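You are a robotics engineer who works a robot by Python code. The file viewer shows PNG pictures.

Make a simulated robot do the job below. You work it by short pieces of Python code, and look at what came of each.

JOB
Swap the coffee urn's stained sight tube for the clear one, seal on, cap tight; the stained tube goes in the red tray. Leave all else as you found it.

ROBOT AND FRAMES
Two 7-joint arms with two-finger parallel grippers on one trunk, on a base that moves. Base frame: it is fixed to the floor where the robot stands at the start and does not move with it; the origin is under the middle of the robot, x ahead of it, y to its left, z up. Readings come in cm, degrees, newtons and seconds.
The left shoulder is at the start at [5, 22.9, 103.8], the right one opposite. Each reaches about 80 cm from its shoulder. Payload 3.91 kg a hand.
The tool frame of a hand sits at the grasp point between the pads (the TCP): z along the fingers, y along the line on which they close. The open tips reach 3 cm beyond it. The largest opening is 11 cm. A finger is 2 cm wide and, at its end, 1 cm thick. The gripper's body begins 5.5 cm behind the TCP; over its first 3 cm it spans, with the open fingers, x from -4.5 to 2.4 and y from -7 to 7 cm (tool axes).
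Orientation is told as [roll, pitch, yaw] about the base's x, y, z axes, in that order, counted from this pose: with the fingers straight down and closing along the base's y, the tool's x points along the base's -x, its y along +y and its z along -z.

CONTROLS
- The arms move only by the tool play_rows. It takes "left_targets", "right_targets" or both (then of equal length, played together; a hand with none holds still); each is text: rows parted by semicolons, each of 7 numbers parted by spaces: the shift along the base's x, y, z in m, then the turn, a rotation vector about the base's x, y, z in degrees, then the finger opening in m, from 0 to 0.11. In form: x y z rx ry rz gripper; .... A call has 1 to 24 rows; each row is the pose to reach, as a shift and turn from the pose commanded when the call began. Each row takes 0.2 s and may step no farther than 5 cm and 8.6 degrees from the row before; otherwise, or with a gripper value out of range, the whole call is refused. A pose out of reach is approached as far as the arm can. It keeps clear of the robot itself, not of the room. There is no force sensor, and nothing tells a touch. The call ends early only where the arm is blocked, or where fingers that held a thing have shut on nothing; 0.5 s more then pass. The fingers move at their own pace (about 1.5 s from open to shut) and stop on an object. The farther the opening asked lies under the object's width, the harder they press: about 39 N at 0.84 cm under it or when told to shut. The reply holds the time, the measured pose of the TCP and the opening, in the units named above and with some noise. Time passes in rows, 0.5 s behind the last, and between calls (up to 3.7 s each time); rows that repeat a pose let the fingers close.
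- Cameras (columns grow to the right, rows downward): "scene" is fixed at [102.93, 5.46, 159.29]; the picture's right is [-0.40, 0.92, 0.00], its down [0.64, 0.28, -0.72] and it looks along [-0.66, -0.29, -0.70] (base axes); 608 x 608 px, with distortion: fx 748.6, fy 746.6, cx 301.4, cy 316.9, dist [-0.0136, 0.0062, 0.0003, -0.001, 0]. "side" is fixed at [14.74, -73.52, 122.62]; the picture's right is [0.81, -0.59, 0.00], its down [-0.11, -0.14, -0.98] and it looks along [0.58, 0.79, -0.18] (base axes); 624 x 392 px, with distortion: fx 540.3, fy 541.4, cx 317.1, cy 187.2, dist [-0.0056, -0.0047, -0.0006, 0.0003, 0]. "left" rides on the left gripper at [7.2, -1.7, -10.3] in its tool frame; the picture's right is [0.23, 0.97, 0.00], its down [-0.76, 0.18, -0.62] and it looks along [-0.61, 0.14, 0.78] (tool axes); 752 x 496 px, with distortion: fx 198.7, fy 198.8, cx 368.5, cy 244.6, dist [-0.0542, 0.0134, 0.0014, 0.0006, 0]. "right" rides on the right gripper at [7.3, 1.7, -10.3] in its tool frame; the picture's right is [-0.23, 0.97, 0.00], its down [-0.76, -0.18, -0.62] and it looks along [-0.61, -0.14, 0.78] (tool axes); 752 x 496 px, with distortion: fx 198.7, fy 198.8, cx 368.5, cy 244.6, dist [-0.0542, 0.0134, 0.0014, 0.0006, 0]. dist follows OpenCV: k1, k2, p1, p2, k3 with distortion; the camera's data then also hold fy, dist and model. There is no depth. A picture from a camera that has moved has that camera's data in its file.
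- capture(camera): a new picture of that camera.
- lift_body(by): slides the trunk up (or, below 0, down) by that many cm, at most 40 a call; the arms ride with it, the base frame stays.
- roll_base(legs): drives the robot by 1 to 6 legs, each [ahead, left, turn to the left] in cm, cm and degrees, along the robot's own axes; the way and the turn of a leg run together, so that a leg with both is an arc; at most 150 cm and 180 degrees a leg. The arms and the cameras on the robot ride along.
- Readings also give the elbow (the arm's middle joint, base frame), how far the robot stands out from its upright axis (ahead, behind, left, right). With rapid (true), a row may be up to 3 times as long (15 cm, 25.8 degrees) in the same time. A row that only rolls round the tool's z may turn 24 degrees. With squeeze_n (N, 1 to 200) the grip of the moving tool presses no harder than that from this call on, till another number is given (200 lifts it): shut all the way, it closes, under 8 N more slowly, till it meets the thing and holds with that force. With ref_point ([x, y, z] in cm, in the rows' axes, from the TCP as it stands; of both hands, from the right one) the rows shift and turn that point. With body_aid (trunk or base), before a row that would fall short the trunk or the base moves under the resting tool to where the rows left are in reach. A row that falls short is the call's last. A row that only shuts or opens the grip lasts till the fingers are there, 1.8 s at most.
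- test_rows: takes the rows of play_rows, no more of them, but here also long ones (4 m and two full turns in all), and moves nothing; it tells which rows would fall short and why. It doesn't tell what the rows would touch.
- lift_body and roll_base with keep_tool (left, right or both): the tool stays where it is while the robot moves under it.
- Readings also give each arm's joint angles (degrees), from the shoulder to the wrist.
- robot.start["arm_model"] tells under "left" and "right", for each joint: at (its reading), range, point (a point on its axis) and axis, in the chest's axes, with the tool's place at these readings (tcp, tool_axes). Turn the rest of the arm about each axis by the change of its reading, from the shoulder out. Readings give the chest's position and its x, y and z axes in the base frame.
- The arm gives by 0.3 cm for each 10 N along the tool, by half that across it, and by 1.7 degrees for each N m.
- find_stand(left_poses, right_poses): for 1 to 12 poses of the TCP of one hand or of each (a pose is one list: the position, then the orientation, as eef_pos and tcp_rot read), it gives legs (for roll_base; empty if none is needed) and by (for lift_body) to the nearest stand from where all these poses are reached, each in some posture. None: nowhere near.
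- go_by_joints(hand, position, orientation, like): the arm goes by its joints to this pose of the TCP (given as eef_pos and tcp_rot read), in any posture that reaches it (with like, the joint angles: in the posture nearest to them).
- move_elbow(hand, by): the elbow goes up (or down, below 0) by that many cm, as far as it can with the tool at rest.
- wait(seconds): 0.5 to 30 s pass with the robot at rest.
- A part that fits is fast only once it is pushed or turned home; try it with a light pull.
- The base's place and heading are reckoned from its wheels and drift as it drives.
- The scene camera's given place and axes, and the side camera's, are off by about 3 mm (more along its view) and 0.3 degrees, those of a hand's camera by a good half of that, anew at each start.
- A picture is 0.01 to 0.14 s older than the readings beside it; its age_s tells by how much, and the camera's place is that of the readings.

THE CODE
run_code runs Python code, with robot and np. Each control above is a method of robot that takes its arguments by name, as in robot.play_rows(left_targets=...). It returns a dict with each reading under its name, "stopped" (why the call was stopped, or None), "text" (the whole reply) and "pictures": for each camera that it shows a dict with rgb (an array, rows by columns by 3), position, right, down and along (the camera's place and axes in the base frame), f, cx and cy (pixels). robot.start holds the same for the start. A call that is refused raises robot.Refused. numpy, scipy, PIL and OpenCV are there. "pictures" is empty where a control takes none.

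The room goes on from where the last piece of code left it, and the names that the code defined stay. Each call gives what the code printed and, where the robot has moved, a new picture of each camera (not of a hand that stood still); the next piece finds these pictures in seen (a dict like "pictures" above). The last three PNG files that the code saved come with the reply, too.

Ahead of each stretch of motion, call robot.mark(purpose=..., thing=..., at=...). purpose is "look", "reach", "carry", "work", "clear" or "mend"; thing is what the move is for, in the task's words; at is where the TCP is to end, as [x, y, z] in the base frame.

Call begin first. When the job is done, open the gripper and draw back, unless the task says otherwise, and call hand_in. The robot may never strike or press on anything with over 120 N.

Request:
begin()

```text
The code runs in /workdir/runs/start0.
time: 0.0
left_eef_pos: [44.87, 5.74, 109.84]
left_tcp_rot: [0.1, 0.0, 0.0]
left_opening: 11.0
left_joint angles: [111.9, 16.6, -74.2, 77.3, -72.7, 115.2, -112.4]
left_elbow: [32.83, 29.98, 115.73]
right_eef_pos: [31.61, -27.15, 111.25]
right_tcp_rot: [0.1, 0.0, -0.1]
right_opening: 10.99
right_joint angles: [-7.0, 129.4, 40.9, 111.4, -41.8, 98.7, -137.4]
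right_elbow: [8.99, -45.85, 123.92]
trunk travel left (down, up): [-25.8, 24.5]
robot x, y, heading: [-0.12, 0.34, -0.1]
stands out: [49.4, 29.5, 36.8, 53.5]
chest position: [0.06, 0.0, 103.79]
chest axes: [[1.0, 0.0, 0.0], [0.0, 1.0, 0.0], [0.0, 0.0, 1.0]]
at 0 s; pictures: scene, right, left, side
```

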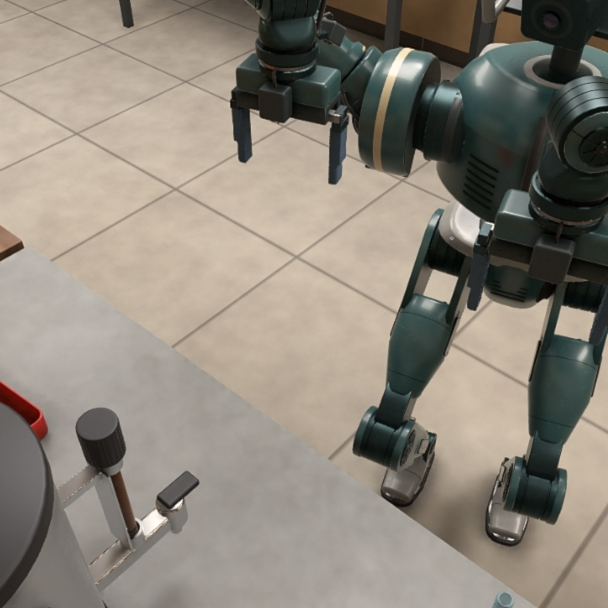

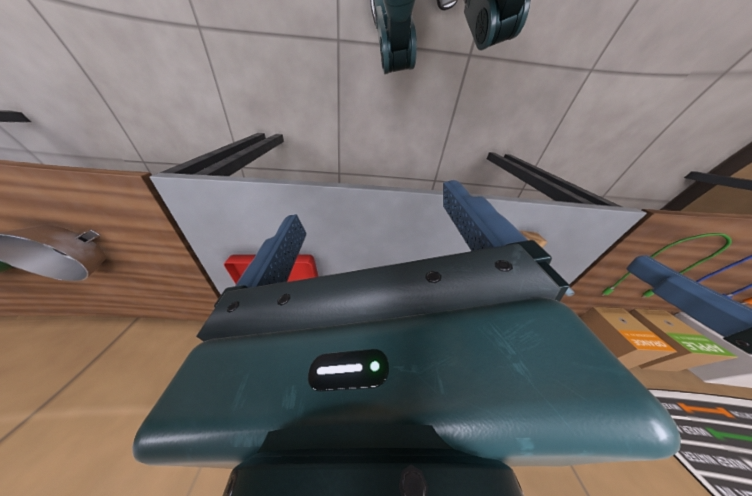

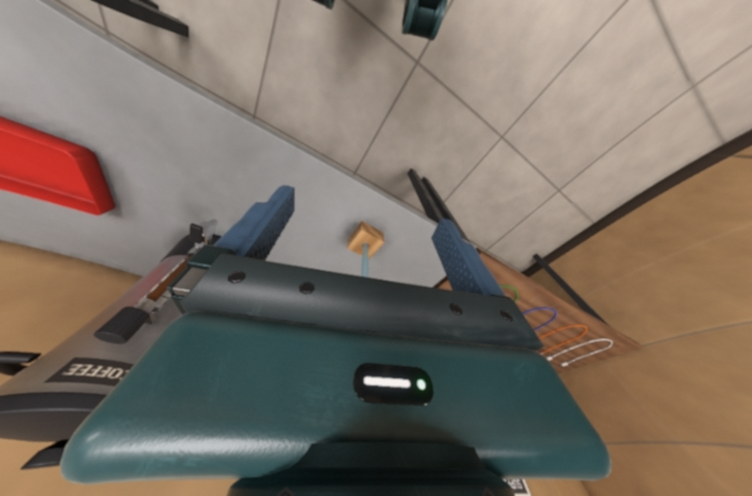

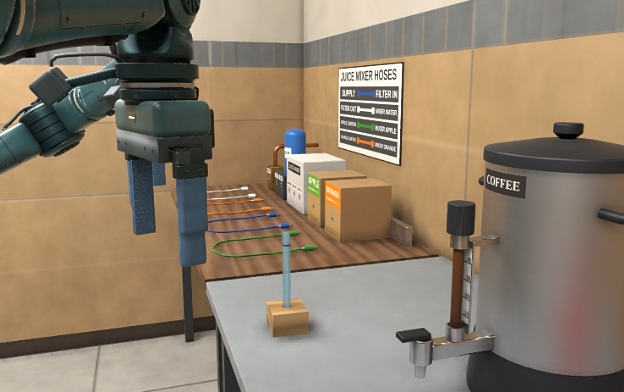

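```python
from PIL import Image
import cv2, json
st=robot.start
print(st.keys())
for k,p in st['pictures'].items():
    print(k,{a:(b if a!='rgb' else b.shape) for a,b in p.items()})
print(st['arm_model'])
def crop(p,box,s,name):
    im=Image.fromarray(p['rgb']).crop(box)
    im=im.resize((int(im.width*s),int(im.height*s)),Image.BICUBIC); im.save(name)
P=st['pictures']
crop(P['side'],(380,180,520,392),5,'a.png')
crop(P['side'],(240,210,340,350),7,'b.png')
crop(P['scene'],(30,380,230,608),5,'c.png')
```

```text
dict_keys(['stopped', 'text', 'time', 'left_eef_pos', 'left_tcp_rot', 'left_opening', 'left_joint angles', 'left_elbow', 'right_eef_pos', 'right_tcp_rot', 'right_opening', 'right_joint angles', 'right_elbow', 'trunk travel left (down, up)', 'robot x, y, heading', 'stands out', 'chest position', 'chest axes', 'pictures', 'arm_model'])
scene {'position': array([102.93,   5.46, 159.29]), 'right': array([-0.3986,  0.9171,  0.    ]), 'down': array([ 0.6407,  0.2784, -0.7156]), 'along': array([-0.6563, -0.2852, -0.6985]), 'f': 748.6, 'cx': 301.4, 'cy': 316.9, 'fy': 746.6, 'dist': array([-0.0136,  0.0062,  0.0003, -0.001 ,  0.    ]), 'model': 'radial', 'age_s': 0.095, 'rgb': (608, 608, 3)}
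right {'position': array([ 24.33, -25.47, 121.52]), 'right': array([2.296e-01, 9.733e-01, 7.000e-04]), 'down': array([ 0.7605, -0.1798,  0.624 ]), 'along': array([ 0.6075, -0.1427, -0.7815]), 'f': 198.7, 'cx': 368.5, 'cy': 244.6, 'fy': 198.8, 'dist': array([-0.0542,  0.0134,  0.0014,  0.0006,  0.    ]), 'model': 'radial', 'age_s': 0.11, 'rgb': (496, 752, 3)}
left {'position': array([ 37.74,   4.11, 120.36]), 'right': array([-2.274e-01,  9.737e-01, -9.000e-04]), 'down': array([0.7619, 0.1785, 0.6226]), 'along': array([ 0.6064,  0.1409, -0.7826]), 'f': 198.7, 'cx': 368.5, 'cy': 244.6, 'fy': 198.8, 'dist': array([-0.0542,  0.0134,  0.0014,  0.0006,  0.    ]), 'model': 'radial', 'age_s': 0.099, 'rgb': (496, 752, 3)}
side {'position': array([ 14.74, -73.52, 122.62]), 'right': array([ 0.8079, -0.5894,  0.    ]), 'down': array([-0.1058, -0.145 , -0.9838]), 'along': array([ 0.5798,  0.7947, -0.1795]), 'f': 540.3, 'cx': 317.1, 'cy': 187.2, 'fy': 541.4, 'dist': array([-0.0056, -0.0047, -0.0006,  0.0003,  0.    ]), 'model': 'radial', 'age_s': 0.111, 'rgb': (392, 624, 3)}
{'left': {'at': [111.86, 16.56, -74.17, 77.27, -72.66, 115.16, -112.43], 'range': [[-66.0, 170.0], [-23.0, 147.0], [-147.0, 147.0], [2.0, 144.0], [-164.0, 164.0], [-115.0, 115.0], [-172.0, 172.0]], 'point': [[5.0, 16.46, 0.0], [5.0, 22.9, 0.0], [13.27, 25.55, 3.32], [32.88, 29.89, 11.77], [37.87, 22.82, 16.39], [44.91, 5.76, 25.07], [44.91, 5.76, 19.57]], 'axis': [[0.0, -1.0, 0.0], [-0.3723, 0.0, 0.9281], [-0.8896, -0.2851, -0.3568], [0.4304, -0.2615, -0.8639], [-0.3453, 0.8366, -0.4252], [0.9244, 0.3815, 0.0], [0.0, 0.0001, 1.0]], 'slides': [False, False, False, False, False, False, False], 'tcp': [44.91, 5.75, 6.07], 'tool_axes': [[-1.0, 0.0, 0.0], [0.0, 1.0, -0.0001], [0.0, -0.0001, -1.0]]}, 'right': {'at': [-7.03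, 129.4, 40.93, 111.37, -41.85, 98.69, -137.38], 'range': [[-66.0, 170.0], [-23.0, 147.0], [-147.0, 147.0], [2.0, 144.0], [-164.0, 164.0], [-115.0, 115.0], [-172.0, 172.0]], 'point': [[5.0, -16.46, 0.0], [5.0, -22.9, 0.0], [5.72, -30.09, 5.86], [9.03, -46.02, 20.35], [16.75, -40.74, 23.28], [31.6, -27.09, 26.39], [31.6, -27.09, 20.89]], 'axis': [[0.0, -1.0, 0.0], [-0.9925, 0.0, 0.1224], [0.0777, -0.7727, 0.6299], [-0.5788, 0.4795, 0.6596], [0.7276, 0.6689, 0.1523], [-0.6768, 0.7362, 0.0003], [0.0007, 0.001, -1.0]], 'slides': [False, False, False, False, False, False, False], 'tcp': [31.61, -27.07, 7.39], 'tool_axes': [[-1.0, 0.0005, -0.0007], [0.0005, 1.0, 0.001], [0.0007, 0.001, -1.0]]}}
at 0 s; pictures: a.png, b.png, c.png
```

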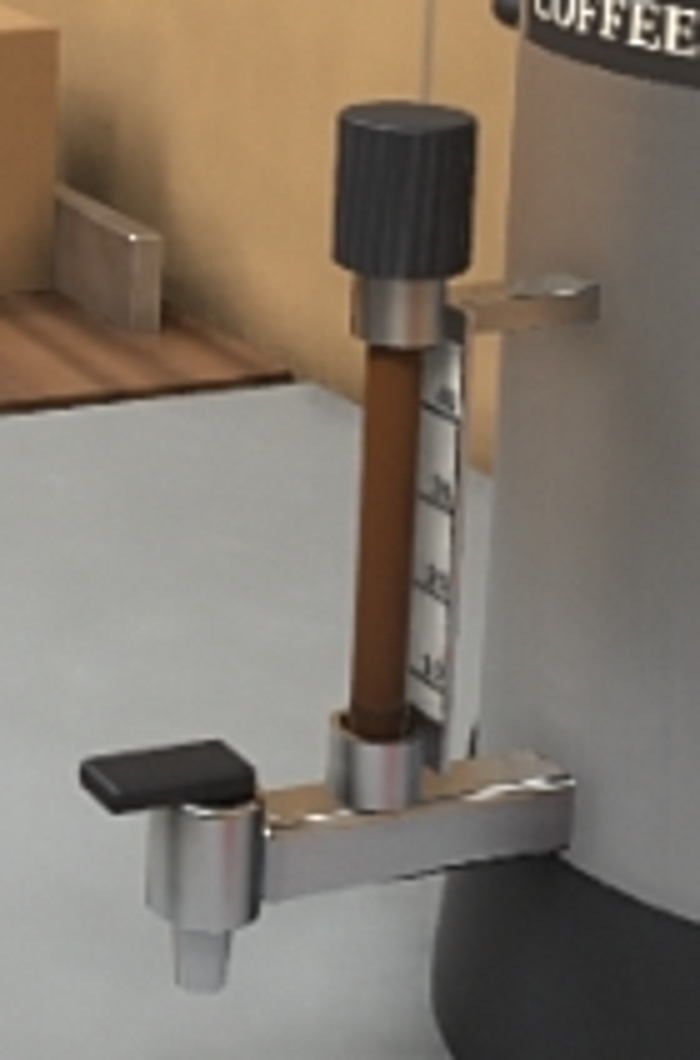

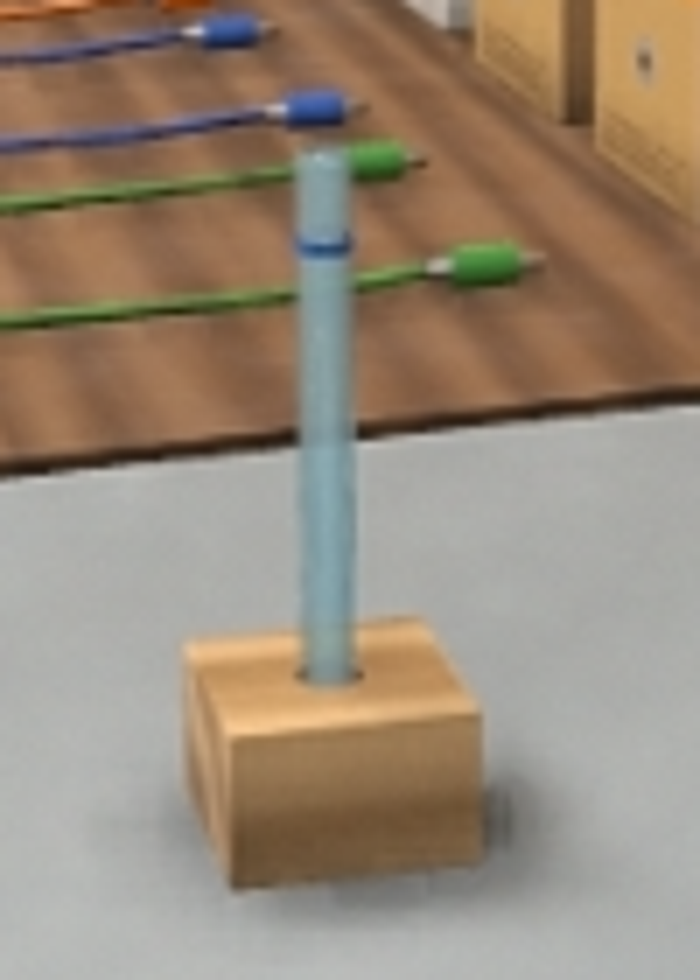

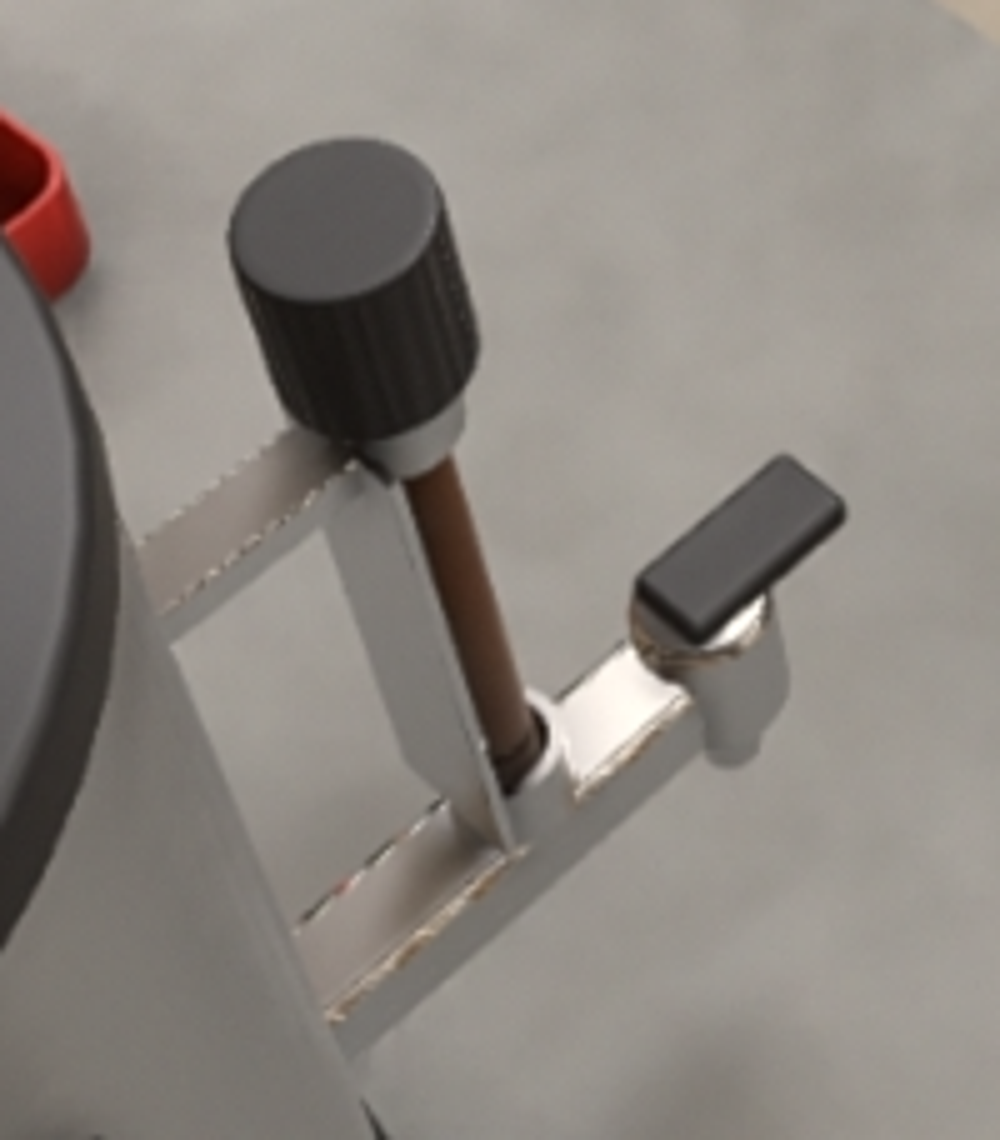

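```python
def avg(cam,n=6):
    ps=[robot.capture(camera=cam)['pictures'][cam] for i in range(n)]
    p=dict(ps[-1]); p['rgb']=np.clip(np.mean([q['rgb'].astype(float) for q in ps],0)+.5,0,255).astype(np.uint8)
    for k in ('position','right','down','along'): p[k]=np.mean([q[k] for q in ps],0)
    return p
def K(p): return np.array([[p['f'],0,p['cx']],[0,p['fy'],p['cy']],[0,0,1.]])
def Rm(p): return np.array([p['right'],p['down'],p['along']],float)
def ray(p,u,v):
    x=cv2.undistortPointsIter(np.array([[[u,v]]],float),K(p),np.array(p['dist'],float),None,None,(3,100,1e-9))[0,0]
    d=Rm(p).T@np.array([x[0],x[1],1]); return np.array(p['position'],float),d/np.linalg.norm(d)
def proj(p,X):
    X=np.atleast_2d(np.array(X,float)); c=(X-p['position'])@Rm(p).T
    return cv2.projectPoints(c,np.zeros(3),np.zeros(3),K(p),np.array(p['dist'],float))[0][:,0]
def tri(*obs):
    A=np.zeros((3,3));b=np.zeros(3);rs=[]
    for p,u,v in obs:
        o,d=ray(p,u,v);M=np.eye(3)-np.outer(d,d);A+=M;b+=M@o;rs.append((o,M))
    X=np.linalg.solve(A,b);return X.round(2),[round(float(np.linalg.norm(M@(X-o))),2) for o,M in rs]
def onz(p,u,v,z):
    o,d=ray(p,u,v);return (o+d*(z-o[2])/d[2]).round(2)
A={c:avg(c) for c in ('scene','side','left','right')}
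print(robot.capture(camera='side')['text'])
S,D,L,R=A['scene'],A['side'],A['left'],A['right']
print('cap top',tri((S,30+333/5-.5,380+219/5-.5),(D,380+408/5-.5,180+116/5-.5)))
print('lower sock top',tri((S,30+516/5-.5,380+745/5-.5),(D,380+378/5-.5,180+725/5-.5)))
print('clear top',tri((S,504,599),(D,240+323/7-.5,210+152/7-.5)))
print('block hole',tri((L,365,243),(D,240+328/7-.5,210+677/7-.5)))
crop(L,(0,100,376,496),3,'a.png')
crop(L,(280,170,460,310),6,'b.png')
crop(S,(470,568,540,608),12,'c.png')
```

```text
taken
cap top (array([ 73.29, -26.78, 107.28]), [0.06, 0.06])
lower sock top (array([ 73.23, -26.6 ,  89.51]), [0.12, 0.12])
clear top (array([68.63, 10.13, 95.93]), [0.22, 0.22])
block hole (array([68.24, 10.21, 80.9 ]), [0.19, 0.19])
at 0 s; pictures: a.png, b.png, c.png
```

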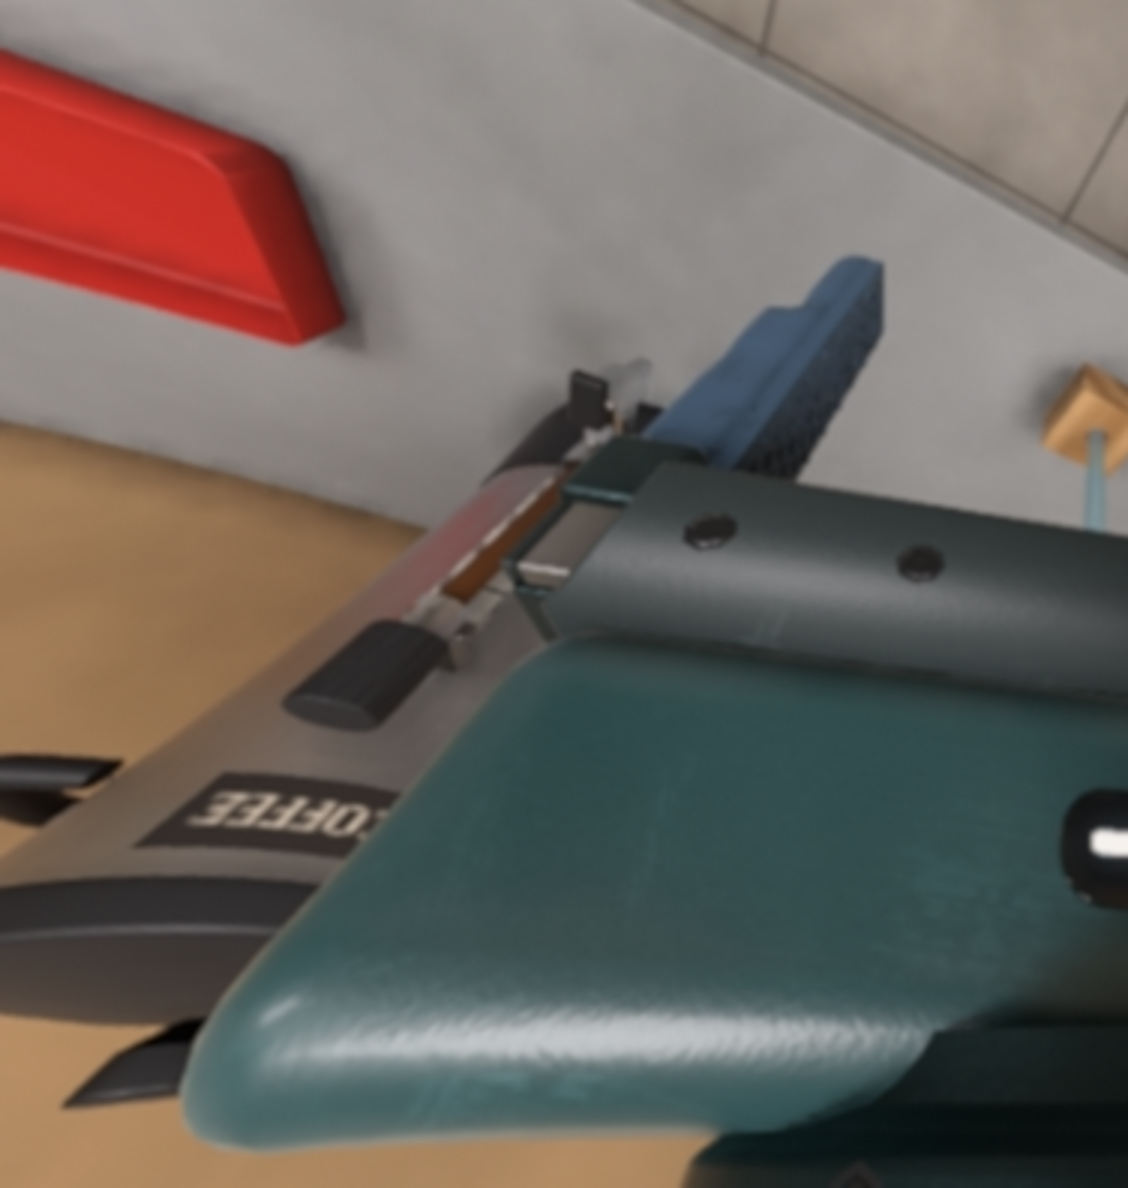

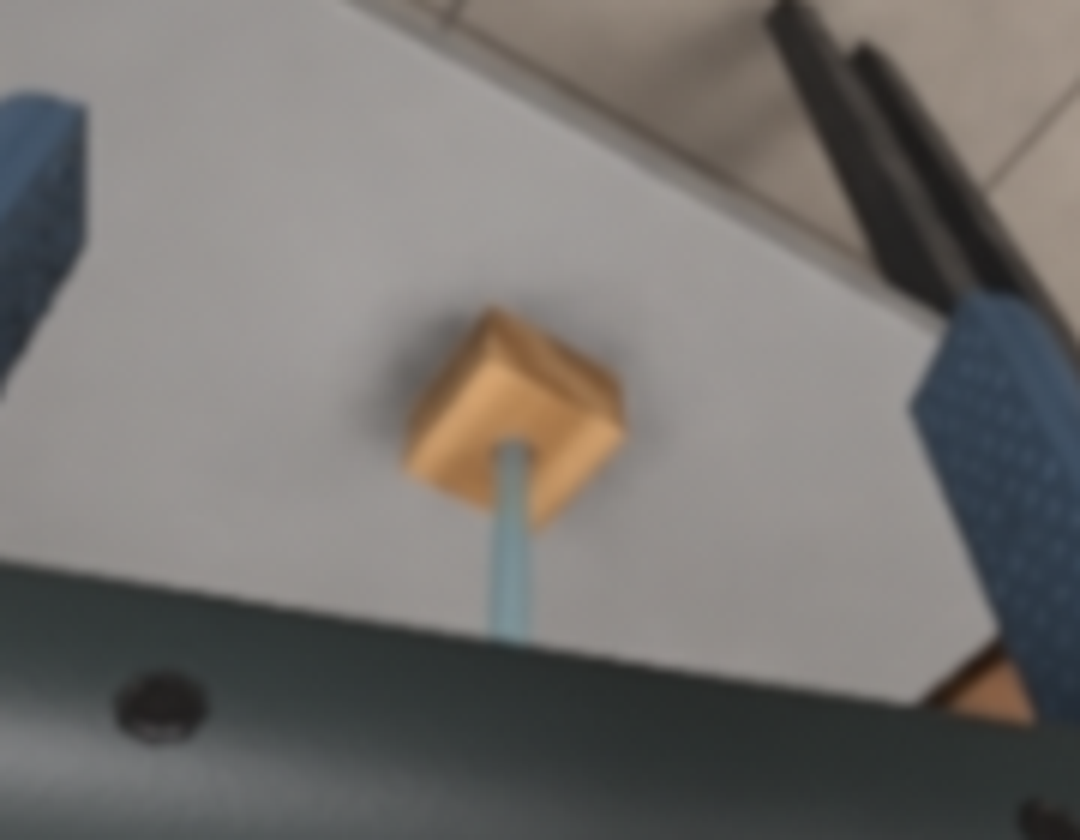

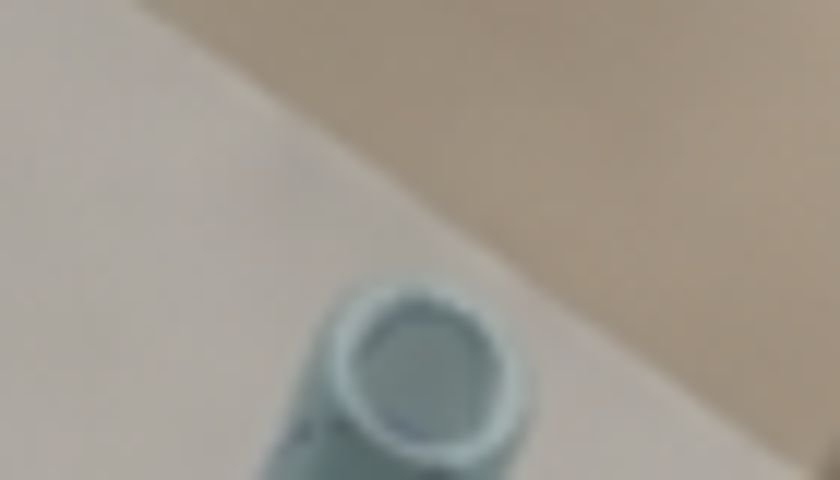

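```python
crop(D,(424,100,624,300),5,'a.png')
crop(S,(0,340,260,608),4,'b.png')
crop(R,(130,150,430,330),4,'c.png')
```

```text
at 0 s; pictures: a.png, b.png, c.png
```

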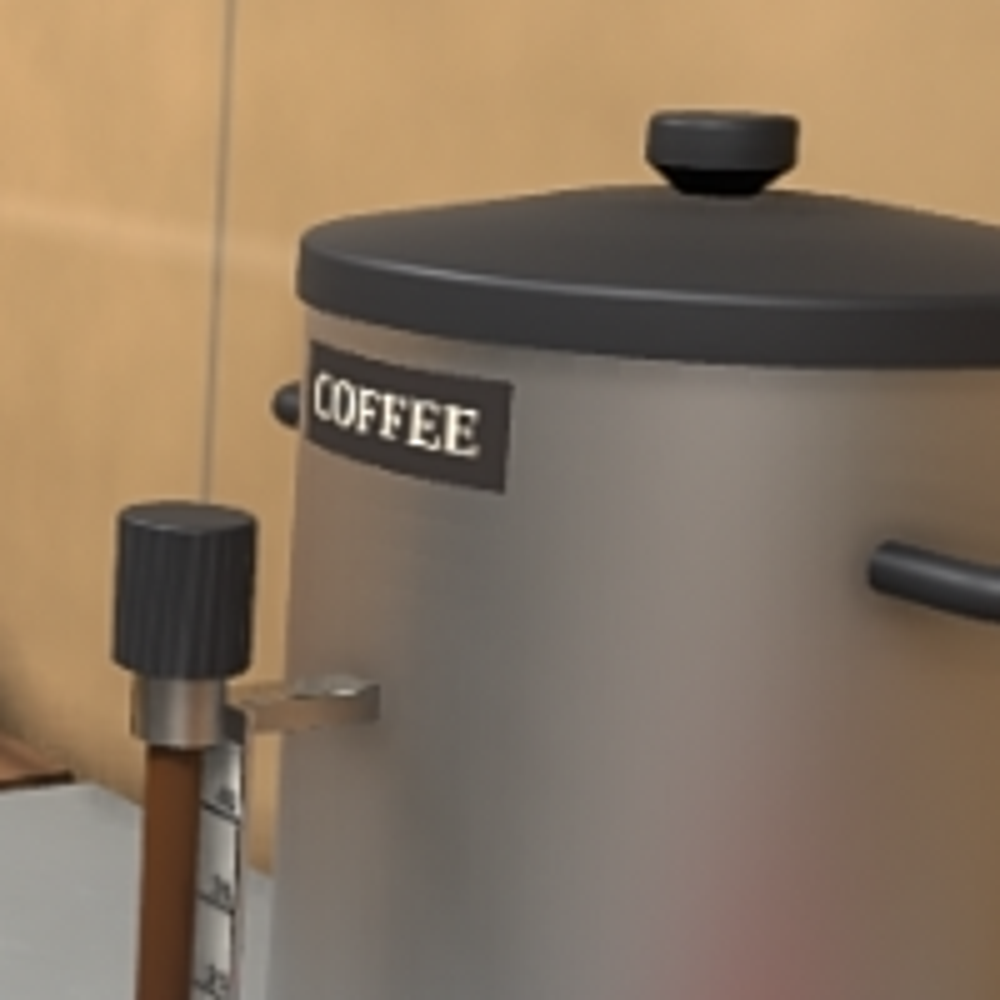

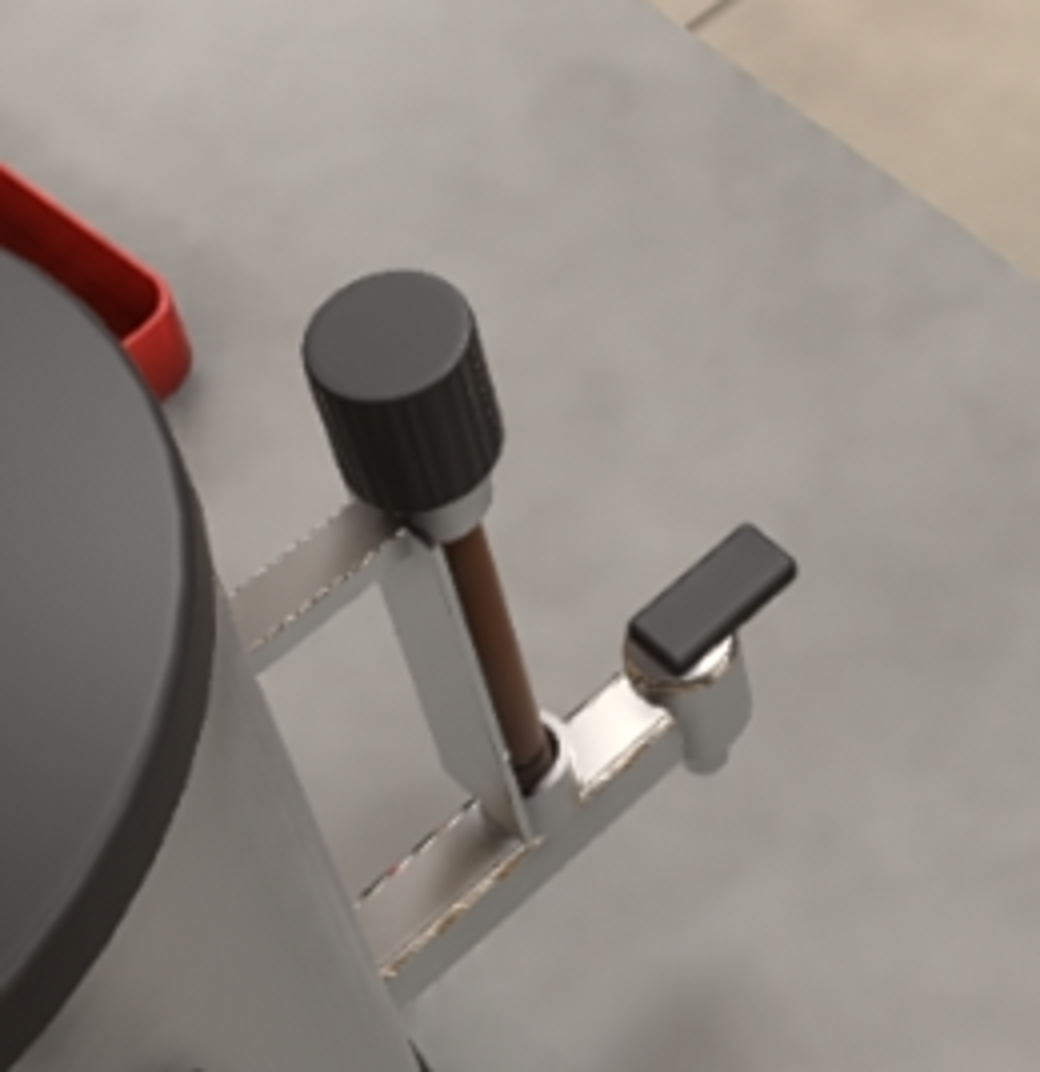

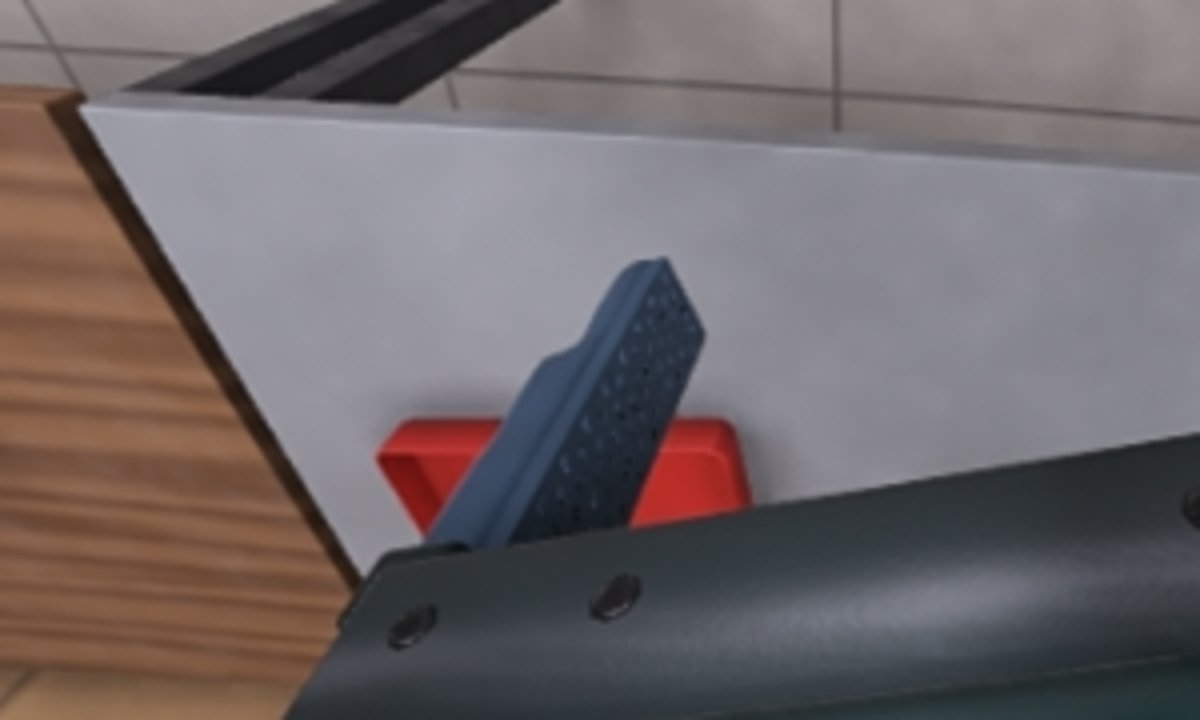

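```python
from scipy.optimize import least_squares
def px(box,s,x,y): return (box[0]+x/s-.5,box[1]+y/s-.5)
# lid rim top edge
sp=[px((0,340),4,*q) for q in [(60,283),(120,345),(165,430),(187,550),(170,690),(110,840),(10,985)]]
dp=[px((424,100),5,*q) for q in [(303,245),(350,266),(450,283),(600,295),(800,303),(980,300)]]
kn=px((424,100),5,724,115)
def res(v):
    cx,cy,z,r,zk=v
    o=[np.hypot(*(onz(S,*q,z)[:2]-[cx,cy]))-r for q in sp]
    th=np.linspace(0,2*np.pi,3000);c=proj(D,np.c_[cx+r*np.cos(th),cy+r*np.sin(th),th*0+z])
    o+=[np.min(np.linalg.norm(c-q,axis=1))*.14 for q in dp]
    o+=list((proj(D,[cx,cy,zk])[0]-kn)*.14)
    return o
def onz(p,u,v,z):
    o,d=ray(p,u,v);return (o+d*(z-o[2])/d[2])
f=least_squares(res,[90,-31,114,11.5,118],diff_step=1e-3);print(f.x,np.round(f.fun,2))
print('lever tips',tri((S,*px((0,340),4,747,522)),(D,*px((380,180),5,108,785))),tri((S,*px((0,340),4,797,566)),(D,*px((380,180),5,82,760))))
# table
print('block near corner top',tri((L,*px((280,170),6,493,352)),(D,*px((240,210),7,230,735))))
print('block near corner bot',tri((L,*px((280,170),6,495,308)),(D,*px((240,210),7,232,888))))
print('table corner',tri((R,646,212),(D,205.5,282)), tri((R,150,176),(S,25,246)))
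for z in (76.5,):
    print('edge',[onz(S,*q,z).round(1) for q in [(25,246),(173,347),(400,508),(540,606)]])
    print('tray L',[onz(L,*px((0,100),3,*q),z+3).round(1) for q in [(225,165),(297,345),(0,85),(0,267)]],[onz(L,*px((0,100),3,*q),z).round(1) for q in [(280,152),(345,320)]])
    print('tray R',[onz(R,*px((130,150),4,*q),z+3).round(1) for q in [(377,455),(725,455)]],[onz(R,*px((130,150),4,*q),z).round(1) for q in [(405,420),(733,420)]])
    print('tray S',[onz(S,*px((0,340),4,*q),z+3).round(1) for q in [(0,165),(168,285),(122,345)]],onz(S,*px((0,340),4,190,360),z))
print('cap L',proj(L,[73.29,-26.78,107.28]),px((0,100),3,331,711))
```

```text
[ 89.43882848 -31.99858116 113.81626337  11.215967   117.84293017] [ 0.05  0.01 -0.04 -0.06 -0.04  0.    0.03  0.08  0.08  0.09  0.01  0.05
  0.17 -0.03 -0.  ]
lever tips (array([ 64.53, -24.92,  89.47]), [0.15, 0.15]) (array([ 65.22, -23.09,  89.32]), [0.06, 0.06])
block near corner top (array([64.  ,  8.46, 80.92]), [0.17, 0.17])
block near corner bot (array([64.33,  8.61, 76.56]), [0.1, 0.1])
table corner (array([64.56, 39.68, 77.79]), [0.28, 0.28]) (array([ 27.14, -80.96,  75.31]), [0.17, 0.17])
edge [array([ 28.1, -80. ,  76.5]), array([ 38.9, -43.6,  76.5]), array([51.8, -3.3, 76.5]), array([57.6, 15.3, 76.5])]
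tray L [array([ 60.2, -51.3,  79.5]), array([ 75.2, -55.7,  79.5]), array([ 58.2, -59.5,  79.5]), array([ 72.3, -70.5,  79.5])] [array([ 59.9, -51.2,  76.5]), array([ 74.2, -54.5,  76.5])]
tray R [array([ 53.9, -77.2,  79.5]), array([ 59.9, -51.3,  79.5])] [array([ 53.3, -76.1,  76.5]), array([ 59.2, -51. ,  76.5])]
tray S [array([ 56.7, -60.9,  79.5]), array([ 58.7, -52.1,  79.5]), array([ 61.4, -51.9,  79.5])] [ 59.3984139  -51.51529303  76.5       ]
cap L [[107.66029013 337.15282495]] (109.83333333333333, 336.5)
at 0 s; pictures: none, as the robot has not moved
```

```python
crop(D,(90,20,240,280),5,'a.png')
crop(S,(210,0,380,200),6,'b.png')
crop(S,(450,130,608,360),5,'c.png')
```

```text
at 0 s; pictures: a.png, b.png, c.png
```

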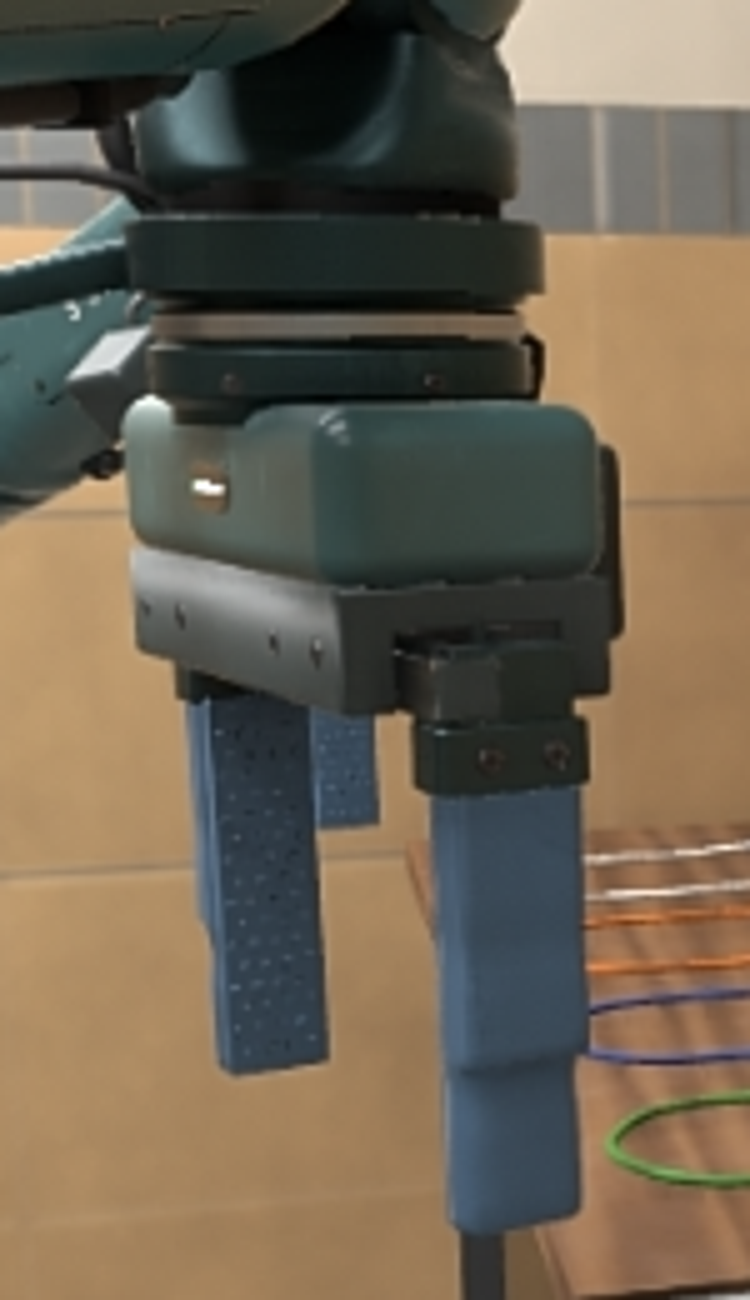

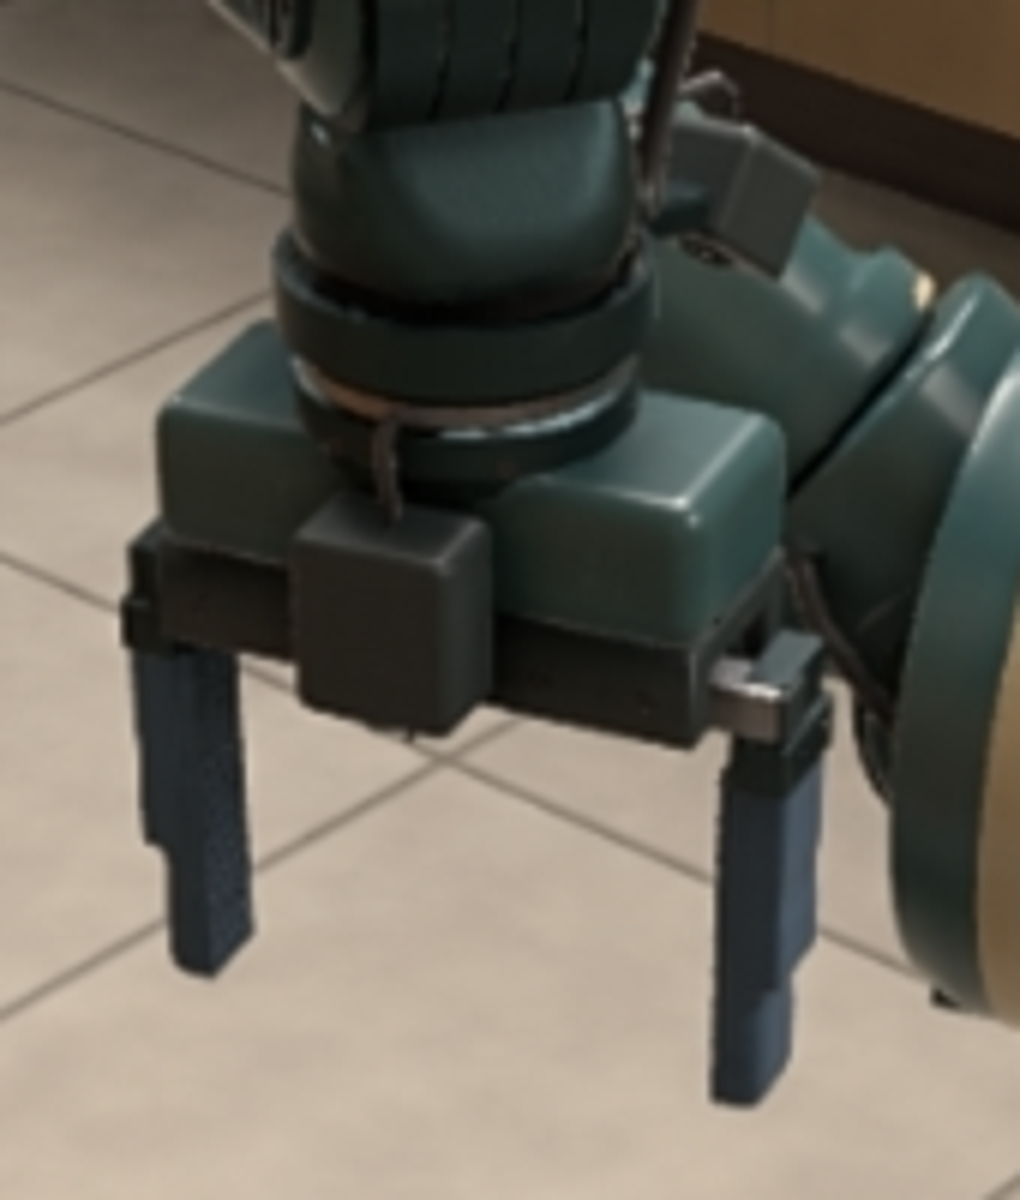

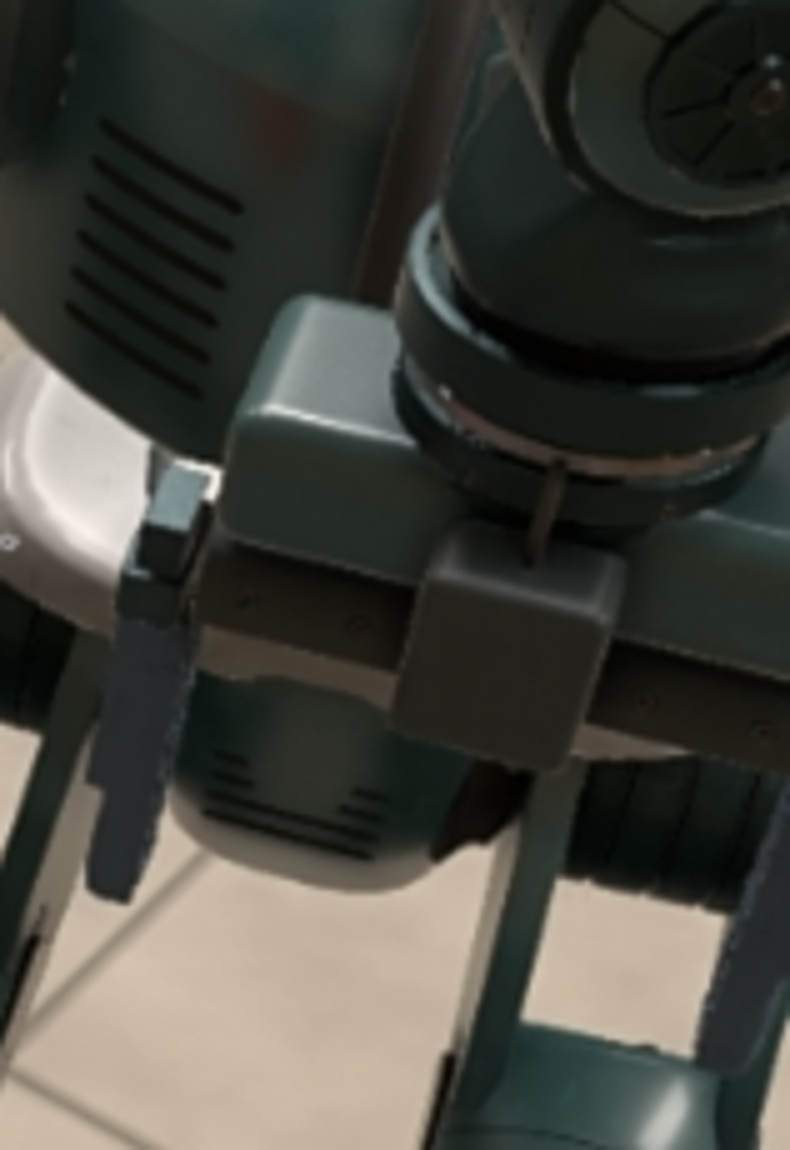

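```python
def onx(p,u,v,x):
    o,d=ray(p,u,v);return (o+d*(x-o[0])/d[0])
def ony(p,u,v,y):
    o,d=ray(p,u,v);return (o+d*(y-o[1])/d[1])
T=np.array([31.61,-27.12,111.22])
print('scene rail corners',[ (onx(S,*px((210,0),6,*q),T[0]+2.2)-T).round(2) for q in [(694,748),(163,640),(692,648)]])
print('side rail',[ (onx(D,*px((90,20),5,*q),T[0]+xx)-T).round(2) for q,xx in [((345,713),-2.2),((609,690),2.2),((137,651),-2.2)]])
for nm,X in [('+y in -x',[-1,5.5,-3]),('+y in +x',[1,5.5,-3]),('-y out +x',[1,-6.5,-3]),('-y in -x',[-1,-5.5,-3]),('-y in +x',[1,-5.5,-3])]:
    print(nm,((proj(D,T+X)[0]+.5-[90,20])*5).round(),((proj(S,T+X)[0]+.5-[210,0])*6).round())
C=np.array([73.27,-26.72])
for yaw in (0,90,180,-90):
    print(yaw,robot.find_stand(right_poses=[[C[0],C[1],109,0,0,yaw],[C[0],C[1],116,0,0,yaw]])['text'])
```

```text
scene rail corners [array([2.2 , 5.42, 5.54]), array([ 2.2 , -5.57,  5.35]), array([2.2 , 5.33, 7.55])]
side rail [array([-2.2 , -5.24,  5.74]), array([ 2.2 , -5.43,  5.8 ]), array([-2.2 ,  5.83,  5.72])]
+y in -x [ 234. 1091.] [ 748. 1051.]
+y in +x [ 334. 1075.] [ 711. 1102.]
-y out +x [ 589. 1232.] [174. 971.]
-y in -x [ 450. 1239.] [260. 933.]
-y in +x [ 564. 1216.] [217. 981.]
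0 legs: [[22.5, 0.0, 0.0]]
by: 20.0
90 legs: [[22.5, 0.0, 0.0]]
by: 20.0
180 legs: [[22.5, 0.0, 0.0]]
by: 20.0
-90 legs: [[22.5, 0.0, 0.0]]
by: 20.0
at 0 s; pictures: scene, side
```

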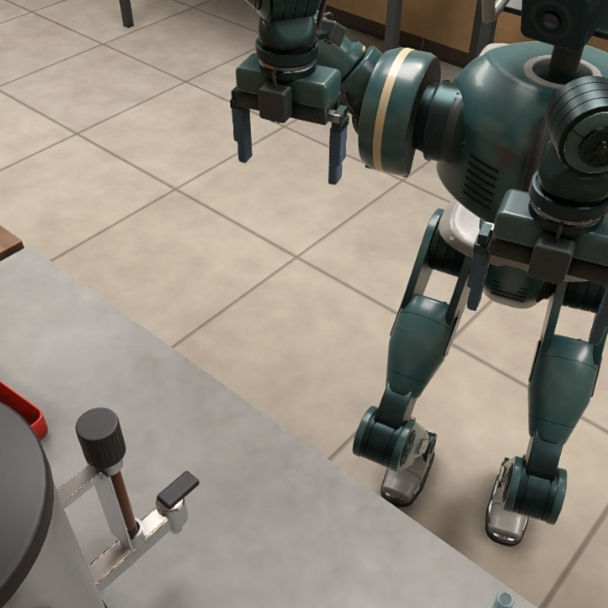

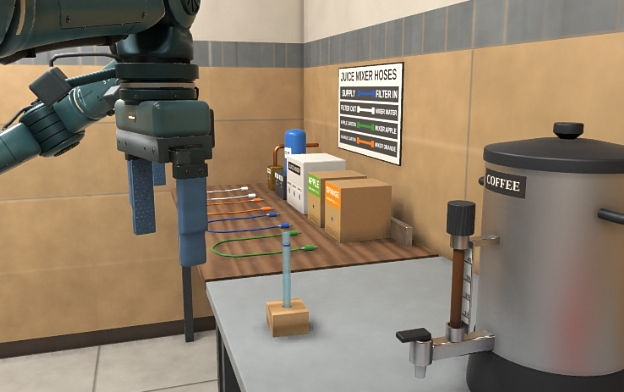

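```python
robot.mark(purpose="reach",thing="sight tube's cap",at=[73.3,-26.7,108.9])
r=robot.lift_body(by=17);print(r['stopped'])
r=robot.roll_base(legs=[[25.7,-5.3,-17.7]]);print(r['text'])
```

```text
None
time: 4.9
left_eef_pos: [69.02, -17.06, 126.85]
left_tcp_rot: [0.0, 0.0, -17.4]
left_opening: 11.0
left_joint angles: [112.0, 16.5, -74.2, 77.2, -72.6, 115.2, -112.4]
left_elbow: [64.73, 9.42, 132.65]
right_eef_pos: [46.52, -44.39, 128.1]
right_tcp_rot: [0.2, -0.1, -17.4]
right_opening: 10.99
right_joint angles: [-7.1, 129.4, 41.0, 111.3, -41.9, 98.8, -137.4]
right_elbow: [19.19, -55.62, 141.2]
trunk travel left (down, up): [-42.7, 7.6]
robot x, y, heading: [24.26, -8.99, -17.7]
stands out: [49.4, 29.5, 36.8, 53.5]
chest position: [24.43, -9.04, 120.66]
chest axes: [[0.9544, -0.2986, -0.0005], [0.2986, 0.9544, 0.0001], [0.0004, -0.0003, 1.0]]
at 5 s; pictures: scene, right, left, side
```

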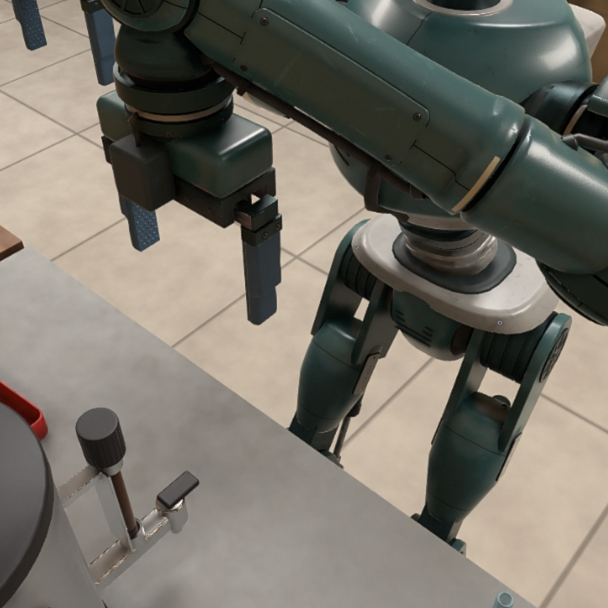

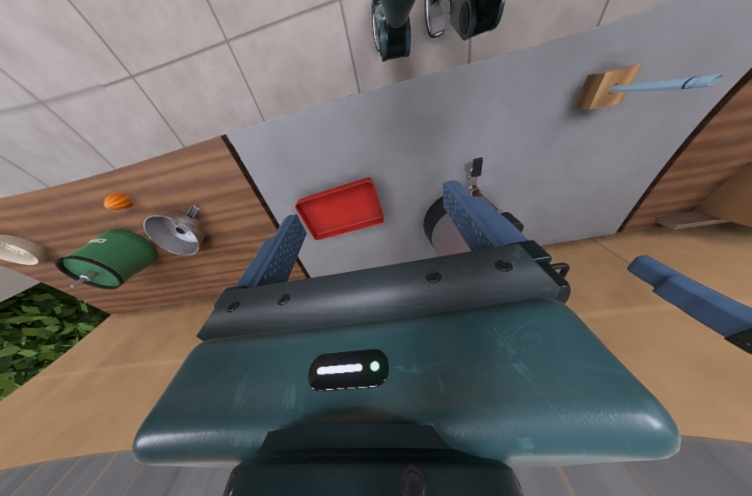

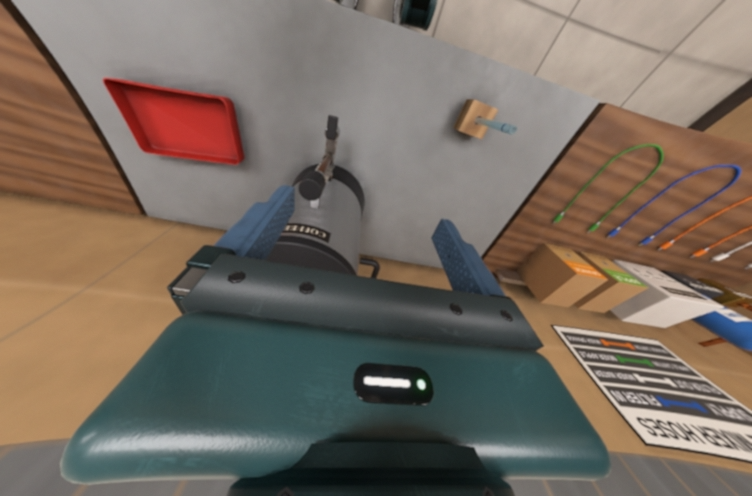

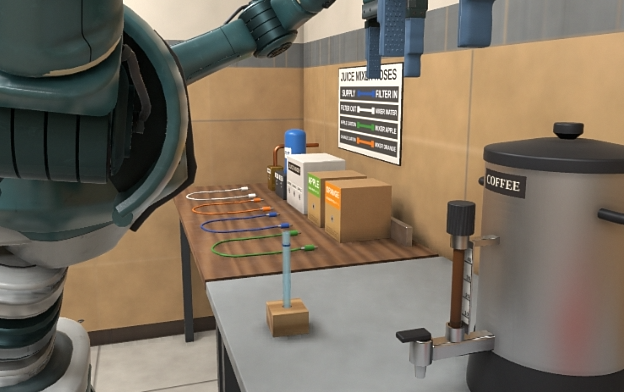

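```python
from scipy.spatial.transform import Rotation as Ro, Slerp
from PIL import ImageDraw
R0=np.diag([-1.,1,-1])
def Rt(rpy): return Ro.from_euler('xyz',rpy,degrees=True).as_matrix()@R0
def rpy(Rmat): return Ro.from_matrix(Rmat@R0).as_euler('xyz',degrees=True)
def fingers(r,h,off=(0,0,0)):
    p=np.array(r[h+'_eef_pos'])+off;Rr=Rt(r[h+'_tcp_rot']);o=r[h+'_opening']/2;ls=[]
    for s in (1,-1):
        ls.append([p+Rr@np.array(q) for q in [(-1,s*o,-3),(-1,s*o,3),(1,s*o,3),(1,s*o,-3)]])
        ls.append([p+Rr@np.array(q) for q in [(-1,s*o,3),(-1,s*(o+1),3),(1,s*(o+1),3),(1,s*o,3)]])
    return ls
def circ(c,rad,n=48):
    th=np.linspace(0,2*np.pi,n);return np.c_[c[0]+rad*np.cos(th),c[1]+rad*np.sin(th),th*0+c[2]]
def over(p,box,s,name,lines=(),gamma=1.0):
    a=p['rgb'] if gamma==1 else (255*(p['rgb']/255.)**gamma).astype(np.uint8)
    im=Image.fromarray(a).crop(box);im=im.resize((int(im.width*s),int(im.height*s)),Image.BICUBIC);d=ImageDraw.Draw(im)
    for l in lines:
        q=(proj(p,l)+.5-box[:2])*s; d.line([tuple(x) for x in q],fill=(255,255,0),width=1)
    if name: im.save(name)
    return im
A1={c:avg(c) for c in ('scene','side','left','right')}; r1=r
CT=np.array([73.29,-26.78,107.28])
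ls=fingers(r,'left')+fingers(r,'right')+[circ(CT,1.85)]
over(A1['scene'],(100,170,320,340),5,'a.png',ls)
over(A1['side'],(350,0,510,90),7,'b.png',ls)
over(A1['left'],(250,100,470,260),5,'c.png',fingers(r,'left')+[circ(CT,1.85),[[64.53,-24.92,89.47],[65.22,-23.09,89.32]]])
```

```text
at 5 s; pictures: a.png, b.png, c.png
```

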